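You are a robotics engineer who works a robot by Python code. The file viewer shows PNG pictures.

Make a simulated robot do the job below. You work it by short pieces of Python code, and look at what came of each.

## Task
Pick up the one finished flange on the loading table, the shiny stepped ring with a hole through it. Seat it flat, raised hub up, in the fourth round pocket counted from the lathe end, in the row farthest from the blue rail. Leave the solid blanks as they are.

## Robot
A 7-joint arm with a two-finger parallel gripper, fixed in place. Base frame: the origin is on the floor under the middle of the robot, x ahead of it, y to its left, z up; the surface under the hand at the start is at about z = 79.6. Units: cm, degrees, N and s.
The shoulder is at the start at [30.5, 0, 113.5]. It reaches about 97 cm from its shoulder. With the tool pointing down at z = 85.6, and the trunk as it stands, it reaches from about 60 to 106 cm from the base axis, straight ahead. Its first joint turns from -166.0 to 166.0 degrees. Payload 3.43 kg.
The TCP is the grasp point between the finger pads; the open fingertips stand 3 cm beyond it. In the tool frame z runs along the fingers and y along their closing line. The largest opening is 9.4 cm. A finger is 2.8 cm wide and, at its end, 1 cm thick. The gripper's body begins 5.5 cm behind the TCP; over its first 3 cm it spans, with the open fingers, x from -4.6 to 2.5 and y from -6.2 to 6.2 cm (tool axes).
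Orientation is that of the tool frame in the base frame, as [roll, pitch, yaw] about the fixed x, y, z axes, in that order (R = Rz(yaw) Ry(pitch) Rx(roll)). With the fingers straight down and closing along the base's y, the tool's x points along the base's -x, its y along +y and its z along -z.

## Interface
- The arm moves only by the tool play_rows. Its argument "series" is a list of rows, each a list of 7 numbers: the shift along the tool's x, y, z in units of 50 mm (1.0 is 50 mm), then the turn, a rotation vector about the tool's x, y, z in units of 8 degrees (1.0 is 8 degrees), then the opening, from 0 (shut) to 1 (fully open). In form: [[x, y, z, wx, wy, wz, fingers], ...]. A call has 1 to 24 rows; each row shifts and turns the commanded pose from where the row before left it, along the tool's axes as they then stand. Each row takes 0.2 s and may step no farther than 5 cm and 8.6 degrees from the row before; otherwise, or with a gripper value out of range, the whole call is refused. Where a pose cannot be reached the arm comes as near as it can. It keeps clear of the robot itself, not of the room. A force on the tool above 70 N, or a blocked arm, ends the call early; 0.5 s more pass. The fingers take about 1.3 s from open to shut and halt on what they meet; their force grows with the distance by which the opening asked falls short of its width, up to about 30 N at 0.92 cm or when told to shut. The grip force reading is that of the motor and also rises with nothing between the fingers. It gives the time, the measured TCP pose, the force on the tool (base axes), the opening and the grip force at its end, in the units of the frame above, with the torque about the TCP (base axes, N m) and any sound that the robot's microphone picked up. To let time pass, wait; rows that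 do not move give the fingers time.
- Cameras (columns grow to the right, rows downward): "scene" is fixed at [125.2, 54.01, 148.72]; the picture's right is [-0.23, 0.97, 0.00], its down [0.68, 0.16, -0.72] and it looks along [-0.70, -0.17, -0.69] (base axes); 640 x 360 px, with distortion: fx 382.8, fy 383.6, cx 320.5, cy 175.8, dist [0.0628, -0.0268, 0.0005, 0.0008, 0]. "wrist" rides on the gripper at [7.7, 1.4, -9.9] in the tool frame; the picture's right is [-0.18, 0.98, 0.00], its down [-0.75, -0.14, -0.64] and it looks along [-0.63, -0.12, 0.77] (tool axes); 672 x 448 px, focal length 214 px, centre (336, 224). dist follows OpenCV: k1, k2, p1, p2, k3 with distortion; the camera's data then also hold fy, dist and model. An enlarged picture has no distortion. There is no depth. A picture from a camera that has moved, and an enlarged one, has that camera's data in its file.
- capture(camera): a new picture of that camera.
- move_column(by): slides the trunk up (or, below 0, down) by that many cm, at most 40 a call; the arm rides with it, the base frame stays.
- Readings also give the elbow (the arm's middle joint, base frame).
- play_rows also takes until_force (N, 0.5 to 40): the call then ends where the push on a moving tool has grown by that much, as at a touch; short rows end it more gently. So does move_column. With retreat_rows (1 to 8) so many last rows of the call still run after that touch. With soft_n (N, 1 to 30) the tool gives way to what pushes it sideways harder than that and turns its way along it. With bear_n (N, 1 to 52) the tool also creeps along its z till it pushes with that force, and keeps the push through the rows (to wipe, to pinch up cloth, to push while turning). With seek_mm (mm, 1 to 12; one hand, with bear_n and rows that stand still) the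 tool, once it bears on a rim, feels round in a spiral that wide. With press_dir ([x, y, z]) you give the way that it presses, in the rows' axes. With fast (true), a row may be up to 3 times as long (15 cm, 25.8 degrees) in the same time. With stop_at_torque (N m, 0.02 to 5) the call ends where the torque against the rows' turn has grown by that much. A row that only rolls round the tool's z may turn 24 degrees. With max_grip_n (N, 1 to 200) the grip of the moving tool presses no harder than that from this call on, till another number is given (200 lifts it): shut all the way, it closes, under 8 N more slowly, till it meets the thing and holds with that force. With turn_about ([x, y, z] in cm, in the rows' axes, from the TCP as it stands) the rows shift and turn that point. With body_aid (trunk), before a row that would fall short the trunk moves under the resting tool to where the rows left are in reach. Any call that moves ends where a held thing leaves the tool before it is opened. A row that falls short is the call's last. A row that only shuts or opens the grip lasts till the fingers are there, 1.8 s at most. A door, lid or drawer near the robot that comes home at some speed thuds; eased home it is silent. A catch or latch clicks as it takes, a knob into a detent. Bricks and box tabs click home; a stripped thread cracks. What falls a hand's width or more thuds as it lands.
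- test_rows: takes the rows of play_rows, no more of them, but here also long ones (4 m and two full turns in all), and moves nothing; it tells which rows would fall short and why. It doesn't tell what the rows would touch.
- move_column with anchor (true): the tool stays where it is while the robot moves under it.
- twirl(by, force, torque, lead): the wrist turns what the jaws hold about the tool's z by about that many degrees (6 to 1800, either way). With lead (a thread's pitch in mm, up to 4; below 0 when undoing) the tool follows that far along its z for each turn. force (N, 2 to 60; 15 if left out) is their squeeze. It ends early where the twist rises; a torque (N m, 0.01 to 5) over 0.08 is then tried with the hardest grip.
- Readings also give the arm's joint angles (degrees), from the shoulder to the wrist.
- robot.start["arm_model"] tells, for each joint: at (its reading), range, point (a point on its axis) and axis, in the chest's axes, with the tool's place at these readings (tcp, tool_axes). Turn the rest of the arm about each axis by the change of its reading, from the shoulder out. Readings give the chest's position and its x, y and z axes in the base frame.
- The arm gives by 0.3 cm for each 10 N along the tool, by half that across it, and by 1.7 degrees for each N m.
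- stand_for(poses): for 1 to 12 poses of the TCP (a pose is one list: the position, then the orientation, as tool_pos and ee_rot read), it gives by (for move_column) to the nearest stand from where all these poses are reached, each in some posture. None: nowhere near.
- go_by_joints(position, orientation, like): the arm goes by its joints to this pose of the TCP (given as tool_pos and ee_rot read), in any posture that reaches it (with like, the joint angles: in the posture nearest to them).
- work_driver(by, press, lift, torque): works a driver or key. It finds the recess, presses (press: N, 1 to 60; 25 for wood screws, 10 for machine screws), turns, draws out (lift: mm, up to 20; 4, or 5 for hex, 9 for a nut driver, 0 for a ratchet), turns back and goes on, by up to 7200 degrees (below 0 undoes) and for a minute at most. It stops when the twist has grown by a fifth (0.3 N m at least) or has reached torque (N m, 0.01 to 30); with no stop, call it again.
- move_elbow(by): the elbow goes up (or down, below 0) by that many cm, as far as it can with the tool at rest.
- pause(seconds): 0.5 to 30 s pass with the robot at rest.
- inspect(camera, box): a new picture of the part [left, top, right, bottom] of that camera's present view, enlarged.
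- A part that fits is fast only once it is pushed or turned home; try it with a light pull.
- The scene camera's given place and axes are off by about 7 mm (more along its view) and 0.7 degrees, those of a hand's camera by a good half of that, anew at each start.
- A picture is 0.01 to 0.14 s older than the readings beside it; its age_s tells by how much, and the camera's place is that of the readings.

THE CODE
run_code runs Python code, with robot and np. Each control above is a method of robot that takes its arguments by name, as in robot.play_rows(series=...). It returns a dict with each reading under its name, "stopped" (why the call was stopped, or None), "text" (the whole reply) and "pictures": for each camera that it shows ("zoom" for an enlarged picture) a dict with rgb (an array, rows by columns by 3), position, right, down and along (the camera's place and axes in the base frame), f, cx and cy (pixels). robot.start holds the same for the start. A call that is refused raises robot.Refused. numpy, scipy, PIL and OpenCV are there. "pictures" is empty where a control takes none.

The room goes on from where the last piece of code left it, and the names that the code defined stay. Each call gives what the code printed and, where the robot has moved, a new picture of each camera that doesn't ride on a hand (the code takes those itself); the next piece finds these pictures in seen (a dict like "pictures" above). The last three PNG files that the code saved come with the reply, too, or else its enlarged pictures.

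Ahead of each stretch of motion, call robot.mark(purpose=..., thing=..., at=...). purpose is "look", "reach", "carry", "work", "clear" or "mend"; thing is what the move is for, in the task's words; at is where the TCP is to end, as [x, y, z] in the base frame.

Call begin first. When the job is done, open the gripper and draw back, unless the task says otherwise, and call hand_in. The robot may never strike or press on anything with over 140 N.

Request:
begin()

```text
The code runs in /workdir/runs/start0.
t: 0.0
tool_pos: [66.1, 21.89, 107.31]
ee_rot: [-180.0, -0.1, -179.9]
contact_force: [-0.2, -0.3, 0.0]
ft_torque: [0.01, 0.01, 0.0]
finger_gap: 9.43
gripper_force: 0.1
joint angles: [19.4, 85.5, -63.1, 121.6, 100.8, -115.2, 103.4]
elbow: [69.87, -10.17, 111.86]
trunk travel left (down, up): [-25.0, 24.0]
chest position: [30.72, 0.01, 113.33]
chest axes: [[1.0, 0.0, -0.0016], [0.0, 1.0, -0.0003], [0.0016, 0.0003, 1.0]]
at 0 s; pictures: scene
```

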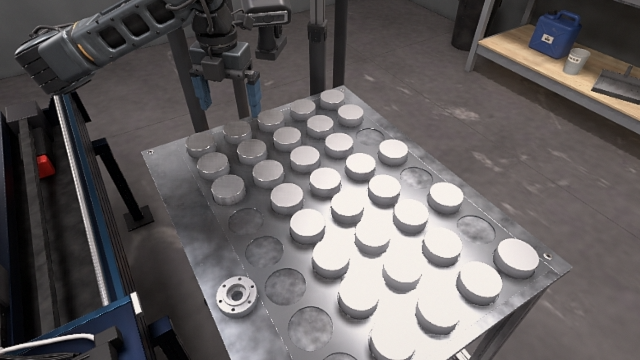

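```python
import json
s=robot.start
for k,v in s.items():
    if k!='pictures': print(k, v)
for k,p in s['pictures'].items():
    print(k,{a:b for a,b in p.items() if a!='rgb'})
from PIL import Image
r=robot.capture(camera='wrist')
print(r['text'])
for k,p in r['pictures'].items():
    print(k,{a:b for a,b in p.items() if a!='rgb'})
w0=r['pictures']['wrist']
Image.fromarray(w0['rgb']).resize((1344,896),Image.LANCZOS).save('w0.png')
sc0=s['pictures']['scene']
Image.fromarray(sc0['rgb']).resize((1600,900),Image.LANCZOS).save('s0.png')
```

```text
stopped None
text t: 0.0
tool_pos: [66.1, 21.89, 107.31]
ee_rot: [-180.0, -0.1, -179.9]
contact_force: [-0.2, -0.3, 0.0]
ft_torque: [0.01, 0.01, 0.0]
finger_gap: 9.43
gripper_force: 0.1
joint angles: [19.4, 85.5, -63.1, 121.6, 100.8, -115.2, 103.4]
elbow: [69.87, -10.17, 111.86]
trunk travel left (down, up): [-25.0, 24.0]
chest position: [30.72, 0.01, 113.33]
chest axes: [[1.0, 0.0, -0.0016], [0.0, 1.0, -0.0003], [0.0016, 0.0003, 1.0]]
t 0.0
tool_pos [66.1, 21.89, 107.31]
ee_rot [-180.0, -0.1, -179.9]
contact_force [-0.2, -0.3, 0.0]
ft_torque [0.01, 0.01, 0.0]
finger_gap 9.43
gripper_force 0.1
joint angles [19.4, 85.5, -63.1, 121.6, 100.8, -115.2, 103.4]
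elbow [69.87, -10.17, 111.86]
trunk travel left (down, up) [-25.0, 24.0]
chest position [30.72, 0.01, 113.33]
chest axes [[1.0, 0.0, -0.0016], [0.0, 1.0, -0.0003], [0.0016, 0.0003, 1.0]]
arm_model {'at': [19.44, 85.55, -63.07, 121.56, 100.8, -115.17, 103.45], 'range': [[-164.0, 164.0], [-84.0, 124.0], [-147.0, 147.0], [2.0, 147.0], [-164.0, 164.0], [-115.0, 115.0], [-172.0, 172.0]], 'point': [[-0.2, -0.03, 10.13], [-0.18, -0.03, 0.13], [11.18, -4.04, -0.79], [38.98, -10.16, -1.17], [40.36, 0.49, 4.36], [35.22, 21.86, 14.69], [35.23, 21.87, 7.69]], 'axis': [[0.0016, 0.0003, -1.0], [-0.3328, -0.943, -0.0008], [0.9403, -0.3318, -0.0762], [-0.0869, -0.4503, 0.8886], [-0.2117, 0.88, 0.4253], [0.9725, 0.2329, 0.0022], [0.0022, 0.0005, -1.0]], 'slides': [False, False, False, False, False, False, False], 'tcp': [35.26, 21.87, -5.81], 'tool_axes': [[-1.0, -0.0004, -0.0022], [-0.0004, 1.0, 0.0005], [0.0022, 0.0005, -1.0]]}
scene {'position': array([125.2 ,  54.01, 148.72]), 'right': array([-0.2321,  0.9727,  0.    ]), 'down': array([ 0.6751,  0.1611, -0.7199]), 'along': array([-0.7003, -0.1671, -0.694 ]), 'f': 382.8, 'cx': 320.5, 'cy': 175.8, 'fy': 383.6, 'dist': array([ 0.0628, -0.0268,  0.0005,  0.0008,  0.    ]), 'model': 'radial', 'age_s': 0.026}
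wrist {'position': array([ 58.37,  23.32, 117.28]), 'right': array([1.84e-01, 9.83e-01, 2.00e-04]), 'down': array([ 0.7549, -0.1414,  0.6404]), 'along': array([ 0.6295, -0.1177, -0.768 ]), 'f': 214.4, 'cx': 336.0, 'cy': 224.0, 'age_s': 0.023}
taken
wrist {'position': array([ 58.37,  23.32, 117.28]), 'right': array([1.84e-01, 9.83e-01, 2.00e-04]), 'down': array([ 0.7549, -0.1414,  0.6404]), 'along': array([ 0.6295, -0.1177, -0.768 ]), 'f': 214.4, 'cx': 336.0, 'cy': 224.0, 'age_s': 0.023}
at 0 s; pictures: w0.png, s0.png
```

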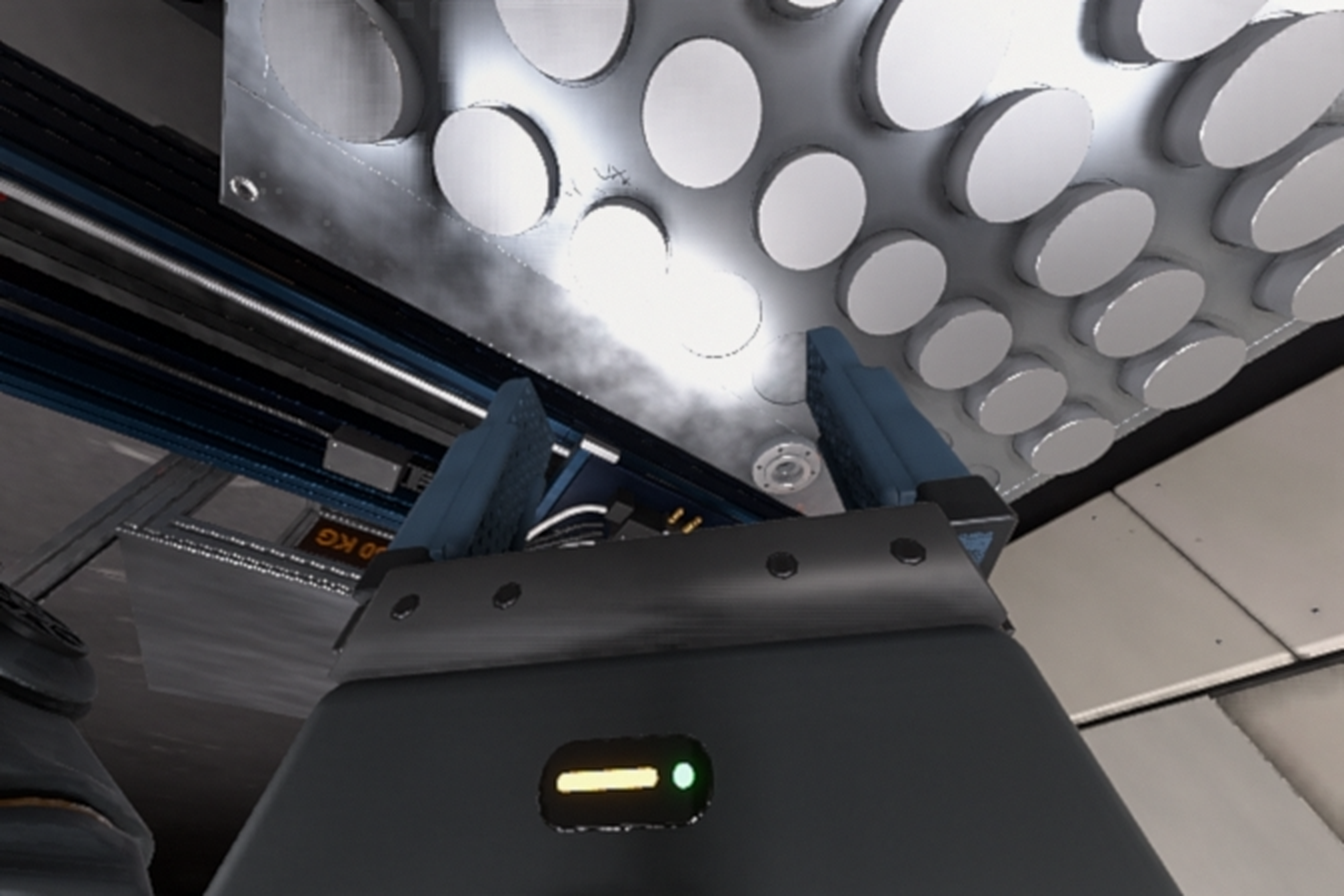

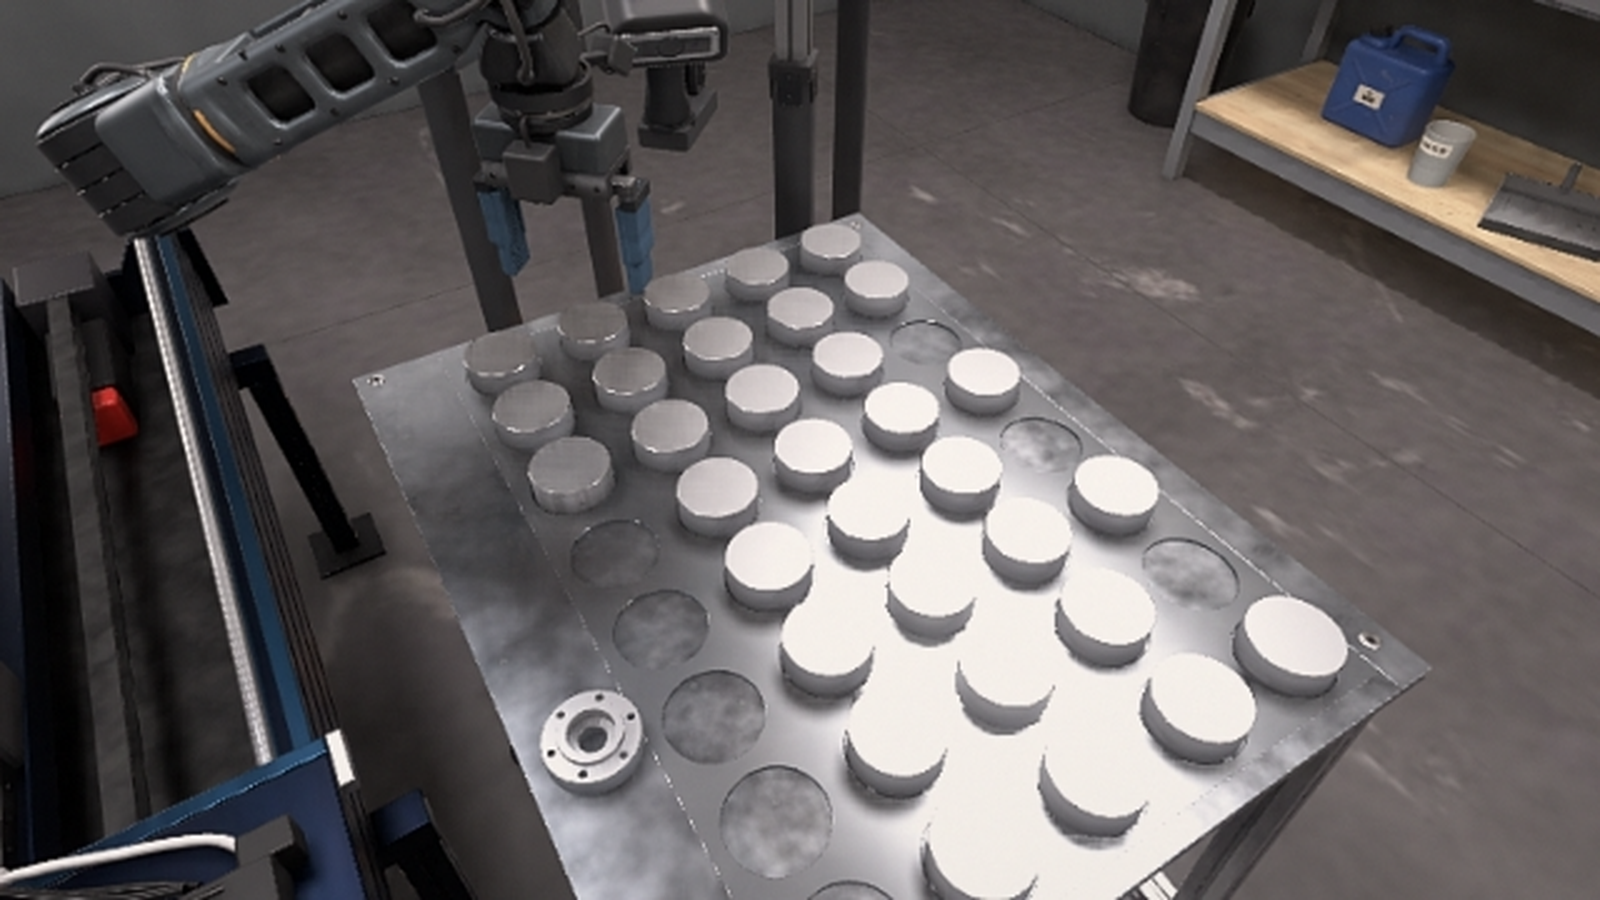

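```python
Z={}
def insp(cam,box,name,save=True):
    r=robot.inspect(camera=cam,box=box)
    p=r['pictures']['zoom']
    Z[name]=p
    print(name,p['rgb'].shape,{a:b for a,b in p.items() if a!='rgb'})
    if save: Image.fromarray(p['rgb']).save(name+'.png')
    return p
insp('scene',[197,265,277,325],'zf')
insp('scene',[376,150,456,210],'zp')
insp('wrist',[360,205,430,260],'zwf')
```

```text
zf (358, 640, 3) {'position': array([125.2 ,  54.01, 148.72]), 'right': array([-0.2321,  0.9727,  0.    ]), 'down': array([ 0.6751,  0.1611, -0.7199]), 'along': array([-0.7003, -0.1671, -0.694 ]), 'f': 2314.8, 'cx': 820.7, 'cy': -533.5, 'age_s': 0.026}
zp (358, 640, 3) {'position': array([125.2 ,  54.01, 148.72]), 'right': array([-0.2321,  0.9727,  0.    ]), 'down': array([ 0.6751,  0.1611, -0.7199]), 'along': array([-0.7003, -0.1671, -0.694 ]), 'f': 2295.8, 'cx': -249.1, 'cy': 153.8, 'age_s': 0.026}
zwf (448, 672, 3) {'position': array([ 58.37,  23.32, 117.28]), 'right': array([1.84e-01, 9.83e-01, 2.00e-04]), 'down': array([ 0.7549, -0.1414,  0.6404]), 'along': array([ 0.6295, -0.1177, -0.768 ]), 'f': 1746.3, 'cx': -144.6, 'cy': 154.8, 'age_s': 0.023}
at 0 s; pictures: zf.png, zp.png, zwf.png
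```

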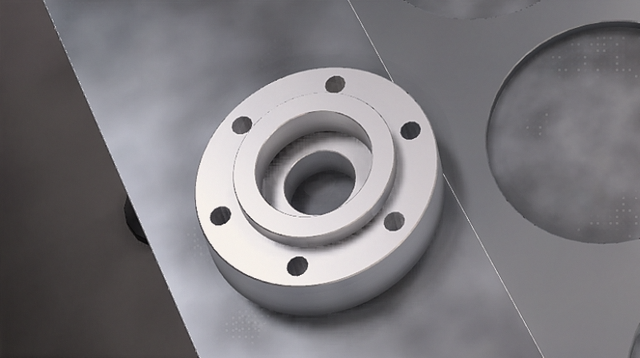

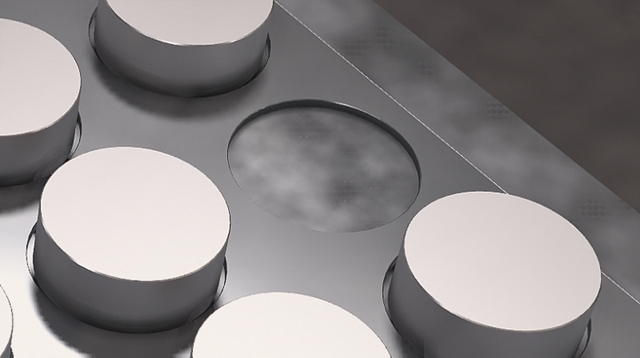

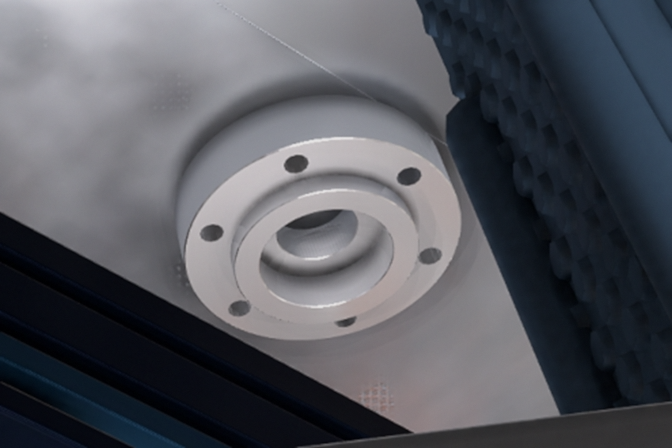

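```python
import cv2
def ray(p,u,v):
    if 'dist' in p and p.get('dist') is not None:
        K=np.array([[p['f'],0,p['cx']],[0,p.get('fy',p['f']),p['cy']],[0,0,1]])
        x,y=cv2.undistortPoints(np.array([[[u,v]]],float),K,np.array(p['dist']))[0,0]
    else:
        x=(u-p['cx'])/p['f']; y=(v-p['cy'])/p['f']
    d=x*np.array(p['right'])+y*np.array(p['down'])+np.array(p['along'])
    return np.array(p['position'],float), d/np.linalg.norm(d)
def onz(p,u,v,z):
    o,d=ray(p,u,v); return o+d*(z-o[2])/d[2]
def proj(p,X):
    X=np.atleast_2d(X)-np.array(p['position'])
    c=np.stack([X@np.array(p['right']),X@np.array(p['down']),X@np.array(p['along'])],1)
    if 'dist' in p and p.get('dist') is not None:
        K=np.array([[p['f'],0,p['cx']],[0,p.get('fy',p['f']),p['cy']],[0,0,1]])
        return cv2.projectPoints(c,np.zeros(3),np.zeros(3),K,np.array(p['dist']))[0][:,0]
    return np.stack([p['f']*c[:,0]/c[:,2]+p['cx'],p['f']*c[:,1]/c[:,2]+p['cy']],1)
def tri(rs):
    A=np.zeros((3,3));b=np.zeros(3)
    for o,d in rs:
        M=np.eye(3)-np.outer(d,d);A+=M;b+=M@o
    X=np.linalg.solve(A,b)
    return X,[np.linalg.norm((np.eye(3)-np.outer(d,d))@(X-o)) for o,d in rs]
hs=[(335,84),(410,130),(394,221),(297,266),(220,215),(241,125)]
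hw=[(296,163),(408,176),(430,256),(345,321),(239,308),(211,233)]
for a,b in zip(hs,hw):
    print(tri([ray(Z['zf'],*a),ray(Z['zwf'],*b)]), onz(Z['zf'],*a,82), onz(Z['zwf'],*b,82))
for uv in [(370,136),(416,179),(476,229),(245,221),(264,251),(286,286),(310,328)]:
    print(uv,onz(sc0,*uv,79.6))
for uv in [(141,152),(344,85),(572,267)]:
    print('corner',uv,onz(sc0,*uv,79.6))
insp('wrist',[450,130,672,448],'zl')
insp('wrist',[0,0,336,330],'zr')
insp('scene',[200,70,600,360],'zt')
```

```text
(array([89.69969679, 29.2980812 , 82.00921586]), [np.float64(4.368645718018459e-05), np.float64(4.36864571795271e-05)]) [89.69480427 29.29462448 82.        ] [89.70786153 29.29968241 82.        ]
(array([90.70296903, 32.23643534, 81.99893877]), [np.float64(0.024290379644950007), np.float64(0.02429037964494584)]) [90.69584952 32.26003491 82.        ] [90.71343763 32.21443536 82.        ]
(array([93.77827575, 32.87506839, 82.00428226]), [np.float64(0.022003659392391132), np.float64(0.02200365939238903)]) [93.76941791 32.89484244 82.        ] [93.79328147 32.8566343  82.        ]
(array([95.88013688, 30.53872318, 82.04695442]), [np.float64(0.02313347745166614), np.float64(0.023133477451658415)]) [95.85336777 30.54499706 82.        ] [95.94234102 30.52777596 82.        ]
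(array([94.84285724, 27.56877528, 82.01648772]), [np.float64(0.0036602526139816074), np.float64(0.003660252613993146)]) [94.83615877 27.55854646 82.        ] [94.85790645 27.57403964 82.        ]
(array([91.79529606, 26.94308311, 82.02280573]), [np.float64(0.0088544889478569), np.float64(0.008854488947857134)]) [91.78580225 26.92489882 82.        ] [91.8122658  26.95340238 82.        ]
(370, 136) [35.91090597 47.50963142 79.6       ]
(416, 179) [50.90503278 61.49926202 79.6       ]
(476, 229) [64.07552508 75.42488681 79.6       ]
(245, 221) [74.11935387 23.87022155 79.6       ]
(264, 251) [80.94949834 30.92577864 79.6       ]
(286, 286) [87.81088916 38.00362212 79.6       ]
(310, 328) [94.87009325 44.7877644  79.6       ]
corner (141, 152) [ 57.74119831 -12.79659071  79.6       ]
corner (344, 85) [ 9.98206148 34.80433536 79.6       ]
corner (572, 267) [69.59505526 93.64026654 79.6       ]
zl (448, 672, 3) {'position': array([ 58.37,  23.32, 117.28]), 'right': array([1.84e-01, 9.83e-01, 2.00e-04]), 'down': array([ 0.7549, -0.1414,  0.6404]), 'along': array([ 0.6295, -0.1177, -0.768 ]), 'f': 302.0, 'cx': 198.6, 'cy': 132.4, 'age_s': 0.023}
zr (448, 672, 3) {'position': array([ 58.37,  23.32, 117.28]), 'right': array([1.84e-01, 9.83e-01, 2.00e-04]), 'down': array([ 0.7549, -0.1414,  0.6404]), 'along': array([ 0.6295, -0.1177, -0.768 ]), 'f': 291.1, 'cx': 456.1, 'cy': 304.1, 'age_s': 0.023}
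zt (358, 640, 3) {'position': array([125.2 ,  54.01, 148.72]), 'right': array([-0.2321,  0.9727,  0.    ]), 'down': array([ 0.6751,  0.1611, -0.7199]), 'along': array([-0.7003, -0.1671, -0.694 ]), 'f': 479.9, 'cx': 230.0, 'cy': 131.4, 'age_s': 0.026}
at 0 s; pictures: zl.png, zr.png, zt.png
```

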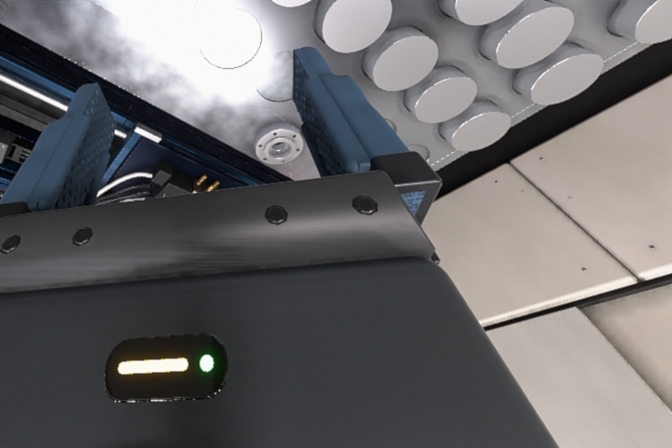

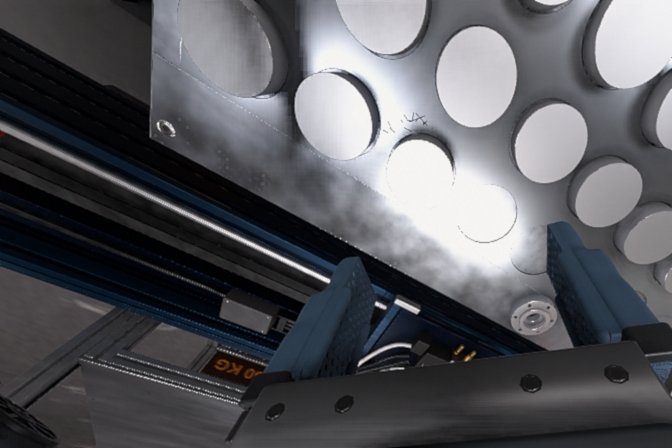

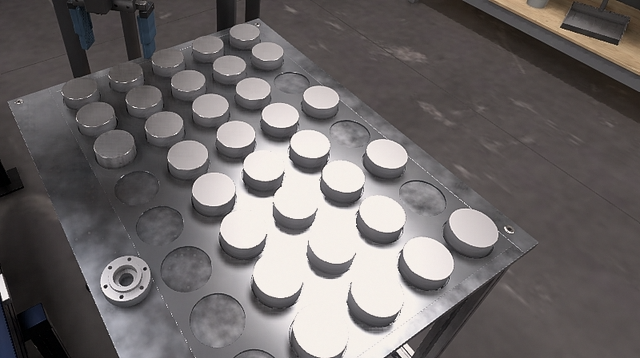

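```python
from scipy.optimize import least_squares
from scipy.ndimage import map_coordinates, gaussian_filter
from PIL import ImageDraw
insp('scene',[207,268,267,322],'zf',save=False)
insp('scene',[386,152,446,206],'zp',save=False)
def circ(c,r,z,n=180,a0=0,a1=360):
    a=np.radians(np.linspace(a0,a1,n))
    return np.stack([c[0]+r*np.cos(a),c[1]+r*np.sin(a),np.full(n,z)],1)
def overlay(p,curves,name,sc=2,crop=None,gamma=1.0):
    rgb=p['rgb']
    if gamma!=1: rgb=(255*(rgb/255.)**gamma).astype(np.uint8)
    im=Image.fromarray(rgb); im=im.resize((im.width*sc,im.height*sc),Image.BICUBIC)
    d=ImageDraw.Draw(im)
    for X,col in curves:
        for u,v in (proj(p,X)+0.5)*sc:
            d.ellipse([u-0.8,v-0.8,u+0.8,v+0.8],fill=col)
    if crop: im=im.crop([c*sc for c in crop])
    im.save(name)
c=(92.78,29.91)
cur=[(circ(c,3.9,82.02,60),'red'),(circ(c,3.9,79.6,60),'lime'),(circ(c,2.5,82.7,60),'blue')]
overlay(Z['zf'],cur,'a.png'); overlay(Z['zwf'],cur,'b.png')
c=(50.9,61.5)
overlay(Z['zp'],[(circ(c,4.2,79.6,60),'red')],'c.png')
```

```text
zf (358, 640, 3) {'position': array([125.2 ,  54.01, 148.72]), 'right': array([-0.2321,  0.9727,  0.    ]), 'down': array([ 0.6751,  0.1611, -0.7199]), 'along': array([-0.7003, -0.1671, -0.694 ]), 'f': 2577.9, 'cx': 877.9, 'cy': -614.5, 'age_s': 0.026}
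zp (358, 640, 3) {'position': array([125.2 ,  54.01, 148.72]), 'right': array([-0.2321,  0.9727,  0.    ]), 'down': array([ 0.6751,  0.1611, -0.7199]), 'along': array([-0.7003, -0.1671, -0.694 ]), 'f': 2550.6, 'cx': -312.7, 'cy': 157.8, 'age_s': 0.026}
at 0 s; pictures: a.png, b.png, c.png
```

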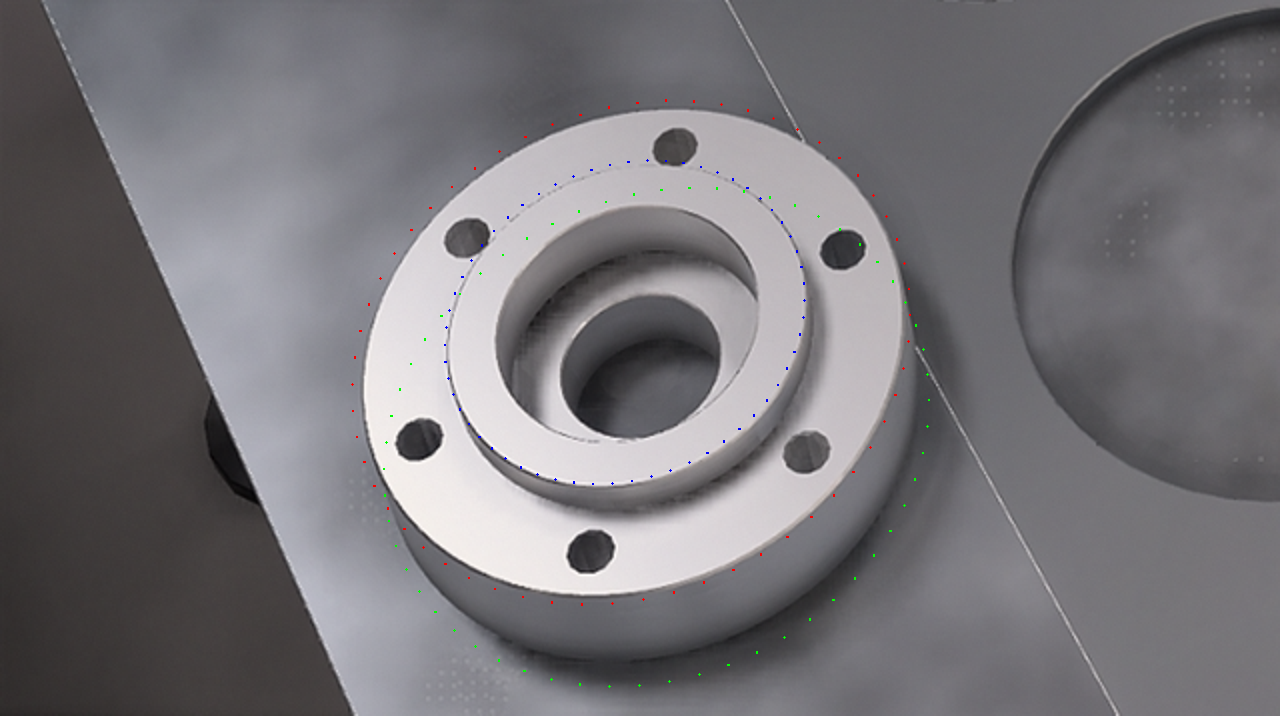

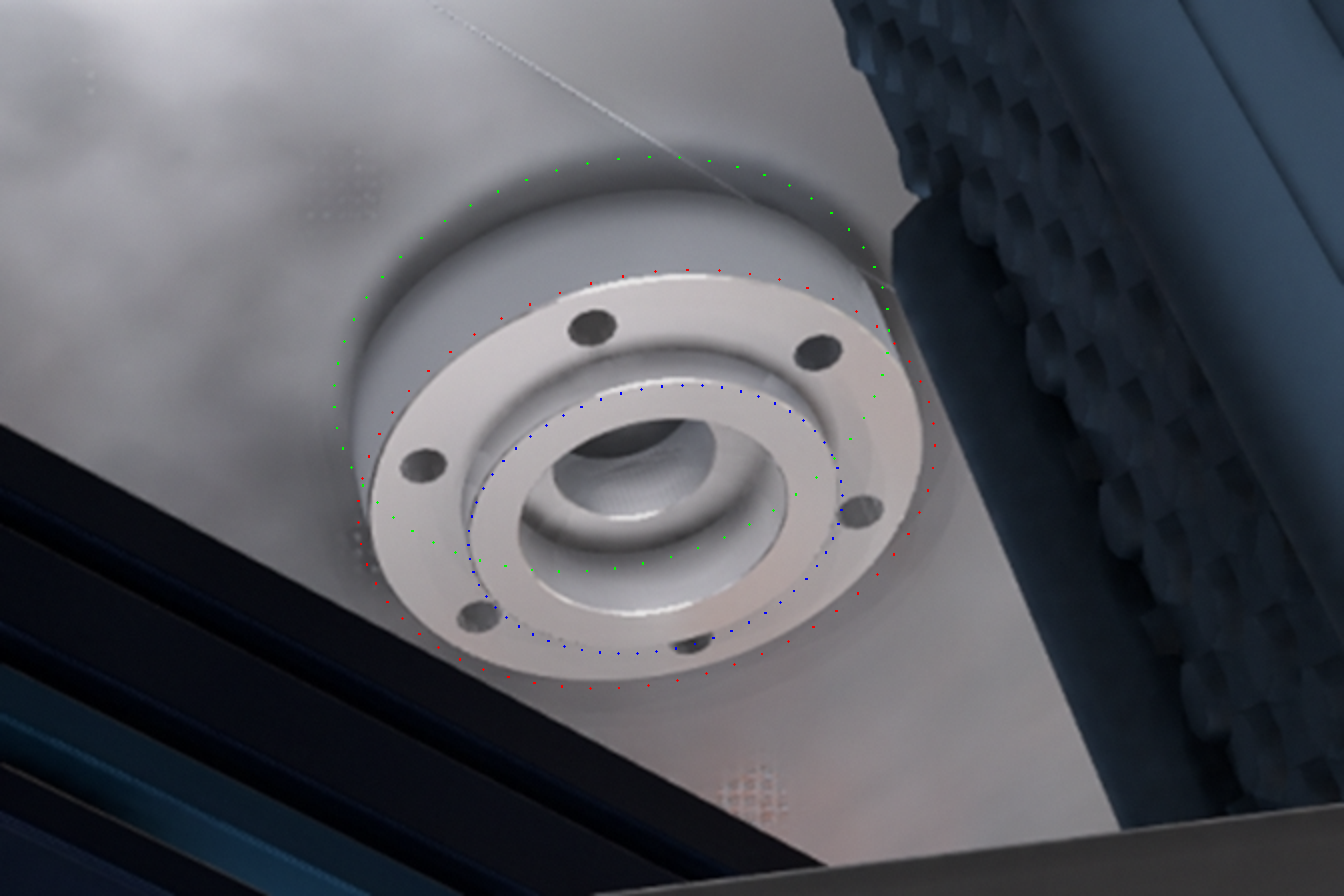

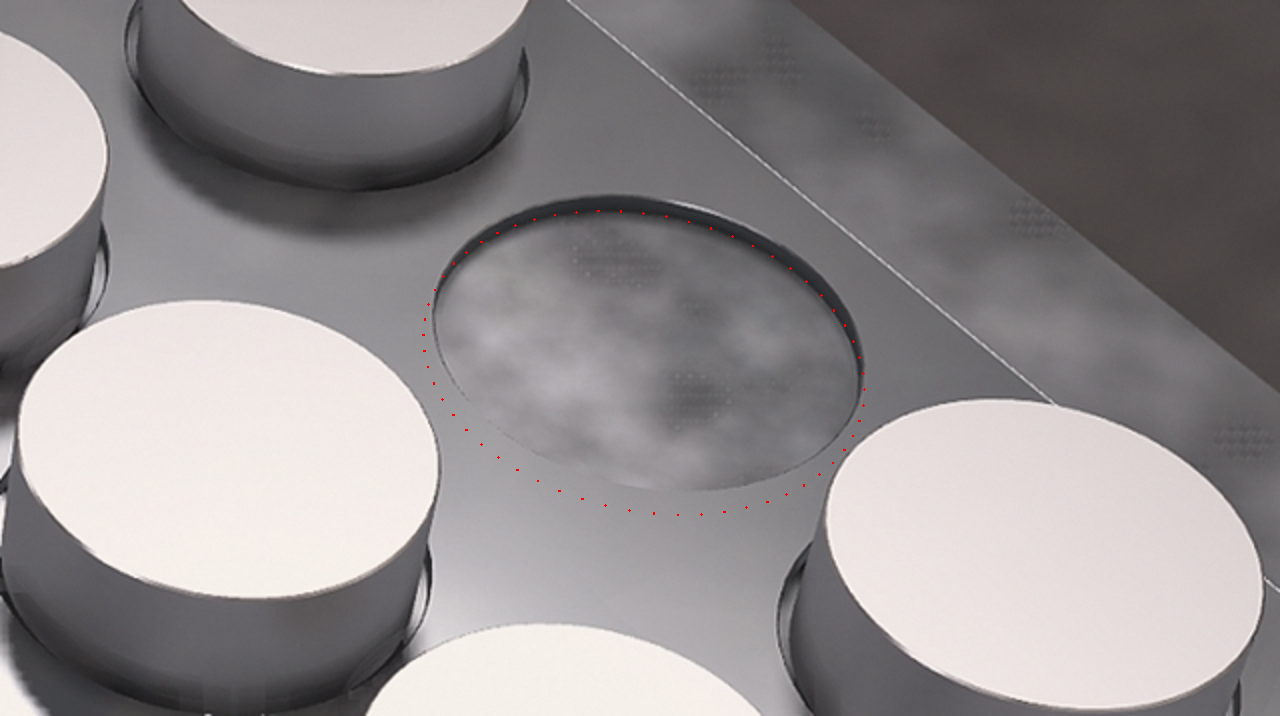

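```python
def fitc(p,pts,z):
    P=np.array([onz(p,u,v,z) for u,v in pts])
    f=lambda q:np.hypot(P[:,0]-q[0],P[:,1]-q[1])-q[2]
    r=least_squares(f,[*P[:,:2].mean(0),4],loss='soft_l1',f_scale=0.03)
    return r.x.round(3),np.abs(f(r.x)).mean().round(3)
h=lambda L:[(u/2-.5,v/2-.5) for u,v in L]
print('flange top',fitc(Z['zf'],h([(363,390),(680,110),(903,290),(590,596),(500,152),(805,143),(400,500),(800,508)]),82.02))
for z in [79.6,79.8,80,80.2]:
    print('flange bot',z,fitc(Z['zf'],h([(610,660),(500,640),(430,585),(760,615),(860,520),(912,410)]),z))
for z in [82.5,82.6,82.7]:
    print('hub',z,fitc(Z['zf'],h([(448,350),(650,164),(806,290),(600,487),(540,196),(730,432)]),z))
pk=h([(433,320),(610,194),(864,375),(690,490),(500,222),(760,222),(800,466),(470,402),(840,298)])
for z in [79.6,80,80.4]:
    print('pocket',z,fitc(Z['zp'],pk,z))
from scipy.spatial.transform import Rotation as Rot
def Rm(rpy): return Rot.from_euler('xyz',rpy,degrees=True).as_matrix()
print(robot.stand_for(poses=[[92.8,29.9,83.6,180,0,180],[92.8,29.9,93,180,0,180],[50.9,61.5,83.6,180,0,180],[50.9,61.5,93,180,0,180]])['text'])
def rows_path(p0,R0,wps,grip):
    rows=[];p=np.array(p0,float);R=R0.copy()
    for i,(q,Q) in enumerate(wps):
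        d=R.T@(np.array(q)-p)/5
        w=Rot.from_matrix(R.T@Q).as_rotvec(degrees=True)/8
        g=grip[i] if hasattr(grip,'__len__') else grip
        rows.append([*map(float,d),*map(float,w),float(g)])
        p=np.array(q,float);R=Q
    return rows
RD=Rm([180,0,180])
rows=rows_path(s['tool_pos'],Rm(s['ee_rot']),[([80,26,102],RD),([92.8,29.9,92],RD),([92.8,29.9,83.5],RD),([92.8,29.9,92],RD),([72,46,92],RD),([50.9,61.5,92],RD),([50.9,61.5,83.5],RD),([50.9,61.5,98],RD)],1)
print(robot.test_rows(series=rows)['text'])
```

```text
flange top (array([92.74 , 29.896,  3.759]), np.float64(0.044))
flange bot 79.6 (array([92.48 , 29.597,  3.849]), np.float64(0.033))
flange bot 79.8 (array([92.575, 29.668,  3.837]), np.float64(0.033))
flange bot 80 (array([92.67 , 29.738,  3.826]), np.float64(0.032))
flange bot 80.2 (array([92.765, 29.809,  3.815]), np.float64(0.032))
hub 82.5 (array([92.697, 29.86 ,  2.492]), np.float64(0.028))
hub 82.6 (array([92.747, 29.896,  2.488]), np.float64(0.028))
hub 82.7 (array([92.796, 29.933,  2.484]), np.float64(0.028))
pocket 79.6 (array([50.289, 61.57 ,  4.128]), np.float64(0.041))
pocket 80 (array([50.722, 61.527,  4.105]), np.float64(0.041))
pocket 80.4 (array([51.156, 61.483,  4.081]), np.float64(0.041))
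by: 0.0
would fall short: row 8 (row 8: the arm would meet the robot's body; short by 1.2 cm and 0.0 degrees; another posture of the arm reaches the last pose; with body_aid the robot looks for a place from which the rows are in reach)
at 0 s; pictures: scene
```

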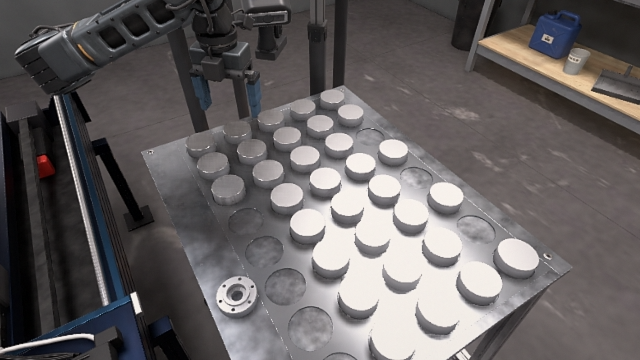

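```python
print('tag',tri([ray(sc0,136,303),ray(w0,299.5,224.5)]))
print('bolt',tri([ray(sc0,150,152),ray(w0,121.5,94)]))
insp('scene',[0,230,230,360],'zc')
insp('scene',[130,0,370,135],'zb')
for yaw in [180,200,225,270,160]:
    Q=Rm([180,0,yaw])
    for top in [94,96,100]:
        rows=rows_path(s['tool_pos'],Rm(s['ee_rot']),[([80,26,102],RD),([92.8,29.9,92],RD),([92.8,29.9,83.5],RD),([92.8,29.9,91],RD),([72,46,91],Q),([50.9,61.5,90],Q),([50.9,61.5,83.5],Q),([50.9,61.5,top],Q)],1)
        print(yaw,top,robot.test_rows(series=rows)['text'])
```

```text
tag (array([94.34619161,  6.144754  , 71.36849892]), [np.float64(0.07953560162483361), np.float64(0.07953560162484778)])
bolt (array([57.98434796, -9.4820367 , 80.2805163 ]), [np.float64(0.23773703107358463), np.float64(0.237737031073589)])
zc (358, 640, 3) {'position': array([125.2 ,  54.01, 148.72]), 'right': array([-0.2321,  0.9727,  0.    ]), 'down': array([ 0.6751,  0.1611, -0.7199]), 'along': array([-0.7003, -0.1671, -0.694 ]), 'f': 1066.9, 'cx': 878.5, 'cy': -146.2, 'age_s': 0.026}
zb (358, 640, 3) {'position': array([125.2 ,  54.01, 148.72]), 'right': array([-0.2321,  0.9727,  0.    ]), 'down': array([ 0.6751,  0.1611, -0.7199]), 'along': array([-0.7003, -0.1671, -0.694 ]), 'f': 1030.2, 'cx': 506.6, 'cy': 466.5, 'age_s': 0.026}
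180 94 every row is in reach
180 96 every row is in reach
180 100 would fall short: row 8 (row 8: the arm would meet the robot's body; short by 2.0 cm and 0.0 degrees; another posture of the arm reaches the last pose; with body_aid the robot looks for a place from which the rows are in reach)
200 94 every row is in reach
200 96 every row is in reach
200 100 would fall short: row 8 (row 8: the arm would meet the robot's body; short by 2.1 cm and 0.0 degrees; another posture of the arm reaches the last pose; with body_aid the robot looks for a place from which the rows are in reach)
225 94 every row is in reach
225 96 every row is in reach
225 100 would fall short: row 8 (row 8: the arm would meet the robot's body; short by 2.0 cm and 0.0 degrees; another posture of the arm reaches the last pose; with body_aid the robot looks for a place from which the rows are in reach)
270 94 every row is in reach
270 96 every row is in reach
270 100 would fall short: row 8 (row 8: the arm would meet the robot's body; short by 1.9 cm and 0.0 degrees; another posture of the arm reaches the last pose; with body_aid the robot looks for a place from which the rows are in reach)
160 94 every row is in reach
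160 96 every row is in reach
160 100 would fall short: row 8 (row 8: the arm would meet the robot's body; short by 1.8 cm and 0.0 degrees; another posture of the arm reaches the last pose; with body_aid the robot looks for a place from which the rows are in reach)
at 0 s; pictures: scene, zc.png, zb.png
```

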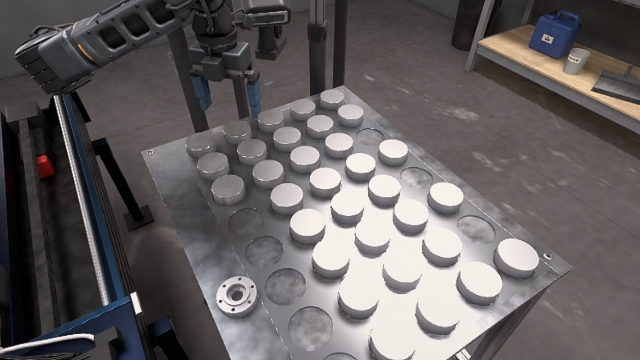

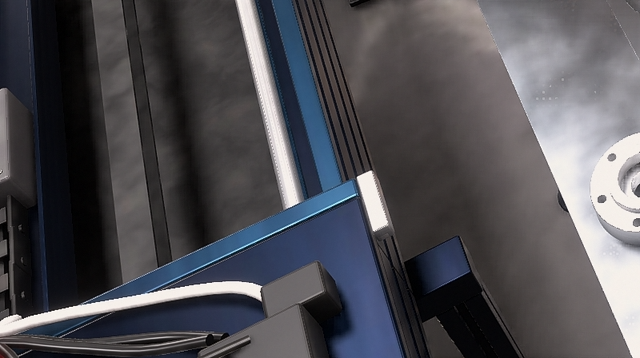

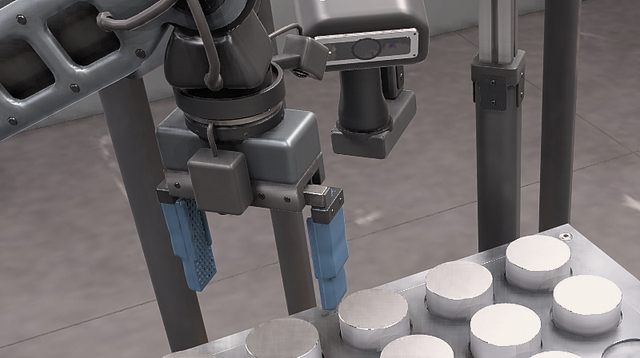

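```python
from scipy.spatial.transform import Slerp
def bez(ctrl,n,ease=True):
    ctrl=np.array(ctrl,float)
    t=np.linspace(0,1,400)
    from math import comb
    k=len(ctrl)-1
    C=sum(comb(k,i)*((1-t)**(k-i)*t**i)[:,None]*ctrl[i] for i in range(k+1))
    L=np.r_[0,np.cumsum(np.linalg.norm(np.diff(C,axis=0),axis=1))]
    u=np.arange(1,n+1)/n
    if ease: u=0.25*u+0.75*(1-np.cos(np.pi*u))/2
    return np.stack([np.interp(u*L[-1],L,C[:,j]) for j in range(3)],1),u
def plan(p0,R0,ctrl,R1,n,grip,ease=True):
    P,u=bez([p0]+list(ctrl),n,ease)
    Rs=Slerp([0,1],Rot.from_matrix([R0,R1]))(np.clip(u,0,1)).as_matrix()
    return rows_path(p0,R0,list(zip(P,Rs)),grip)
def show(r):
    print(r['text'])
p0=np.array(s['tool_pos']);R0=Rm(s['ee_rot'])
tgt=[92.75,29.9,90.5]
rows=plan(p0,R0,[[91,29.4,100],tgt],RD,12,1.0)
print(np.round(rows,2))
print(robot.test_rows(series=rows)['text'])
robot.mark(purpose='reach',thing='the finished flange',at=[92.75,29.9,83.6])
r=robot.play_rows(series=rows);show(r)
last=r
w1=robot.capture(camera='wrist')['pictures']['wrist']
print({a:b for a,b in w1.items() if a!='rgb'})
c=(92.75,29.9)
overlay(w1,[(circ(c,3.76,82.02,60),'red'),(circ(c,3.76,80.0,60),'lime'),(circ(c,2.49,82.6,60),'blue')],'a.png')
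```

```text
[[-0.21  0.06  0.06 -0.   -0.    0.    1.  ]
 [-0.36  0.11  0.11 -0.   -0.    0.    1.  ]
 [-0.5   0.15  0.16 -0.   -0.    0.    1.  ]
 [-0.6   0.18  0.21 -0.   -0.    0.    1.  ]
 [-0.67  0.2   0.27 -0.   -0.    0.    1.  ]
 [-0.7   0.21  0.32 -0.   -0.    0.    1.  ]
 [-0.68  0.2   0.37 -0.   -0.    0.    1.  ]
 [-0.6   0.18  0.41 -0.   -0.    0.    1.  ]
 [-0.48  0.14  0.44 -0.   -0.    0.    1.  ]
 [-0.32  0.09  0.43 -0.   -0.    0.    1.  ]
 [-0.16  0.05  0.36 -0.   -0.    0.    1.  ]
 [-0.06  0.02  0.22 -0.   -0.    0.    1.  ]]
every row is in reach
t: 3.5
tool_pos: [92.68, 29.94, 90.73]
ee_rot: [-180.0, -0.1, -179.9]
contact_force: [-0.4, -0.4, -0.1]
ft_torque: [-0.01, 0.0, -0.01]
finger_gap: 9.43
gripper_force: 0.2
joint angles: [3.9, 88.0, -89.4, 63.2, 88.0, -89.6, 59.3]
elbow: [70.98, 1.07, 111.74]
joints allow a turn about the tool's z of: [110.0, -230.0]
trunk travel left (down, up): [-25.0, 24.0]
chest position: [30.71, 0.05, 113.05]
chest axes: [[1.0, 0.0, -0.0018], [0.0, 1.0, -0.0005], [0.0018, 0.0005, 1.0]]
{'position': array([ 85.16,  31.31, 100.77]), 'right': array([ 0.1836,  0.983 , -0.0017]), 'down': array([ 0.7546, -0.1399,  0.6411]), 'along': array([ 0.63  , -0.1189, -0.7675]), 'f': 214.4, 'cx': 336.0, 'cy': 224.0, 'age_s': 0.025}
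at 4 s; pictures: scene, a.png
```

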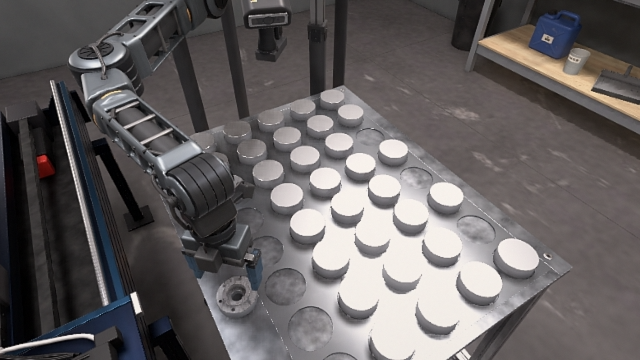

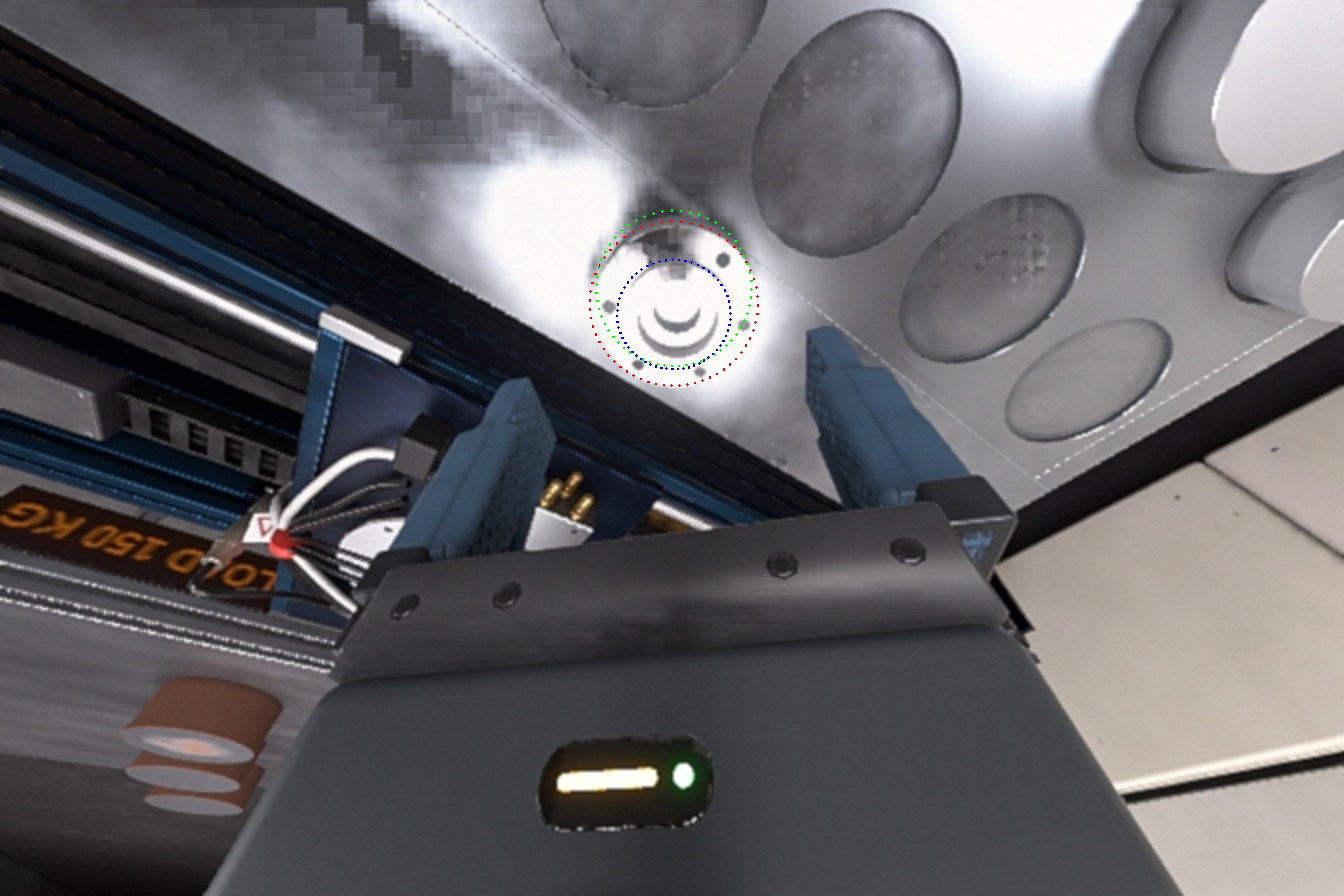

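```python
insp('wrist',[285,95,390,205],'zw1')
insp('wrist',[220,140,460,280],'zw1f')
insp('scene',[180,235,290,325],'zs1')
```

```text
zw1 (448, 672, 3) {'position': array([ 85.16,  31.31, 100.77]), 'right': array([ 0.1836,  0.983 , -0.0017]), 'down': array([ 0.7546, -0.1399,  0.6411]), 'along': array([ 0.63  , -0.1189, -0.7675]), 'f': 873.2, 'cx': 329.9, 'cy': 525.4, 'age_s': 0.025}
zw1f (448, 672, 3) {'position': array([ 85.16,  31.31, 100.77]), 'right': array([ 0.1836,  0.983 , -0.0017]), 'down': array([ 0.7546, -0.1399,  0.6411]), 'along': array([ 0.63  , -0.1189, -0.7675]), 'f': 600.3, 'cx': 324.8, 'cy': 263.2, 'age_s': 0.025}
zs1 (358, 640, 3) {'position': array([125.2 ,  54.01, 148.72]), 'right': array([-0.2321,  0.9727,  0.    ]), 'down': array([ 0.6751,  0.1611, -0.7199]), 'along': array([-0.7003, -0.1671, -0.694 ]), 'f': 1542.5, 'cx': 661.7, 'cy': -235.9, 'age_s': 0.029}
at 4 s; pictures: zw1.png, zw1f.png, zs1.png
```

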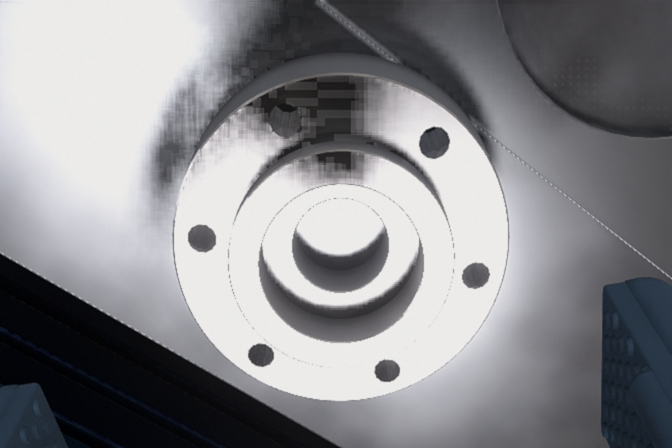

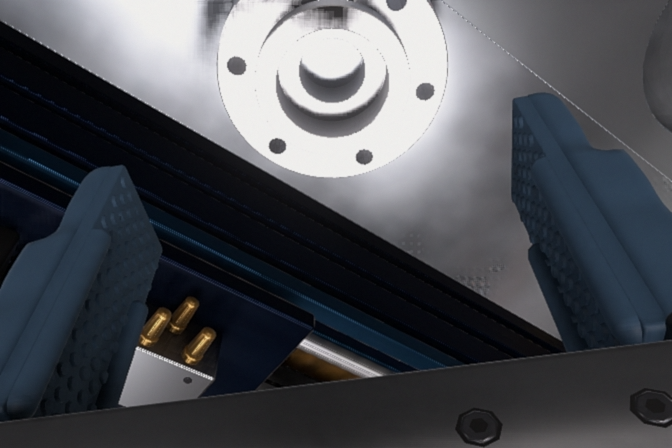

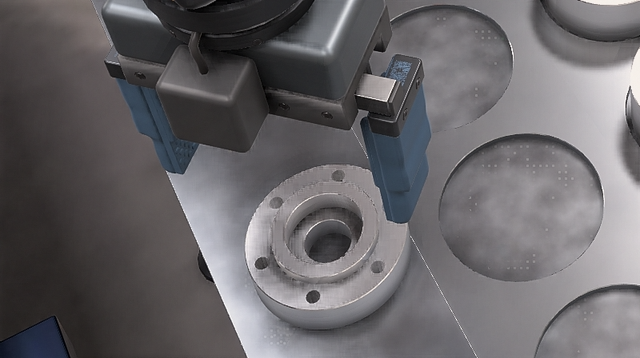

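```python
h1=[(285,121),(434,142.5),(476,275),(387,370.5),(261,355),(202,238)]
hs2=h([(675,147),(842,249),(807,452),(591,551),(419,439),(467,238)])
A=[];B=[];C=[]
for a,b,c_ in zip(hs2,hw,h1):
    X,e=tri([ray(Z['zwf'],*b),ray(Z['zw1'],*c_)]);A.append(X)
    Y,e2=tri([ray(Z['zf'],*a),ray(Z['zw1'],*c_)]);B.append(Y)
    print(X.round(2),np.round(e,2),Y.round(2),np.round(e2,2))
print(np.mean(A,0),np.mean(B,0))
for z in [81.6,82,82.4]:
    print(z,fitc(Z['zw1'],h1,z),fitc(Z['zw1'],[(173,240),(509,237),(341,401),(341,73),(222,122),(460,354),(222,355)],z))
# fingers
T=np.array(last['tool_pos']);R=Rm(last['ee_rot'])
def tool2base(P): return T+np.atleast_2d(P)@R.T
def seg(a,b,n=15): return np.linspace(a,b,n)
cur=[]
for sg in (1,-1):
    y=sg*4.715
    cur+=[(tool2base(seg([-1.4,y,3],[1.4,y,3])),'red'),(tool2base(seg([1.4,y,-3],[1.4,y,3],30)),'yellow'),(tool2base(seg([-1.4,y,-3],[-1.4,y,3],30)),'yellow'),(tool2base(seg([1.4,y,3],[1.4,y+sg,3],6)),'lime')]
overlay(Z['zw1f'],cur,'a.png',gamma=0.7);overlay(Z['zs1'],cur,'b.png',gamma=0.7)
```

```text
[90.06 29.4  81.59] [0.03 0.03] [89.87 29.46 82.35] [0.04 0.04]
[91.03 32.35 81.63] [0.05 0.05] [90.82 32.35 82.28] [0.01 0.01]
[94.08 32.98 81.69] [0.05 0.05] [93.84 32.97 82.19] [0.01 0.01]
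[96.15 30.62 81.77] [0.06 0.06] [95.9  30.64 82.18] [0.04 0.04]
[95.24 27.65 81.6 ] [0.03 0.03] [94.92 27.72 82.21] [0.07 0.07]
[92.13 27.03 81.63] [0.05 0.05] [91.9  27.13 82.26] [0.08 0.08]
[93.11464142 30.0041537  81.65284716] [92.8749444  30.04636905 82.24281071]
81.6 (array([93.128, 30.043,  3.151]), np.float64(0.004)) (array([93.131, 30.045,  3.813]), np.float64(0.013))
82 (array([92.962, 30.069,  3.086]), np.float64(0.004)) (array([92.965, 30.072,  3.734]), np.float64(0.012))
82.4 (array([92.795, 30.096,  3.02 ]), np.float64(0.004)) (array([92.798, 30.098,  3.654]), np.float64(0.012))
at 4 s; pictures: a.png, b.png
```

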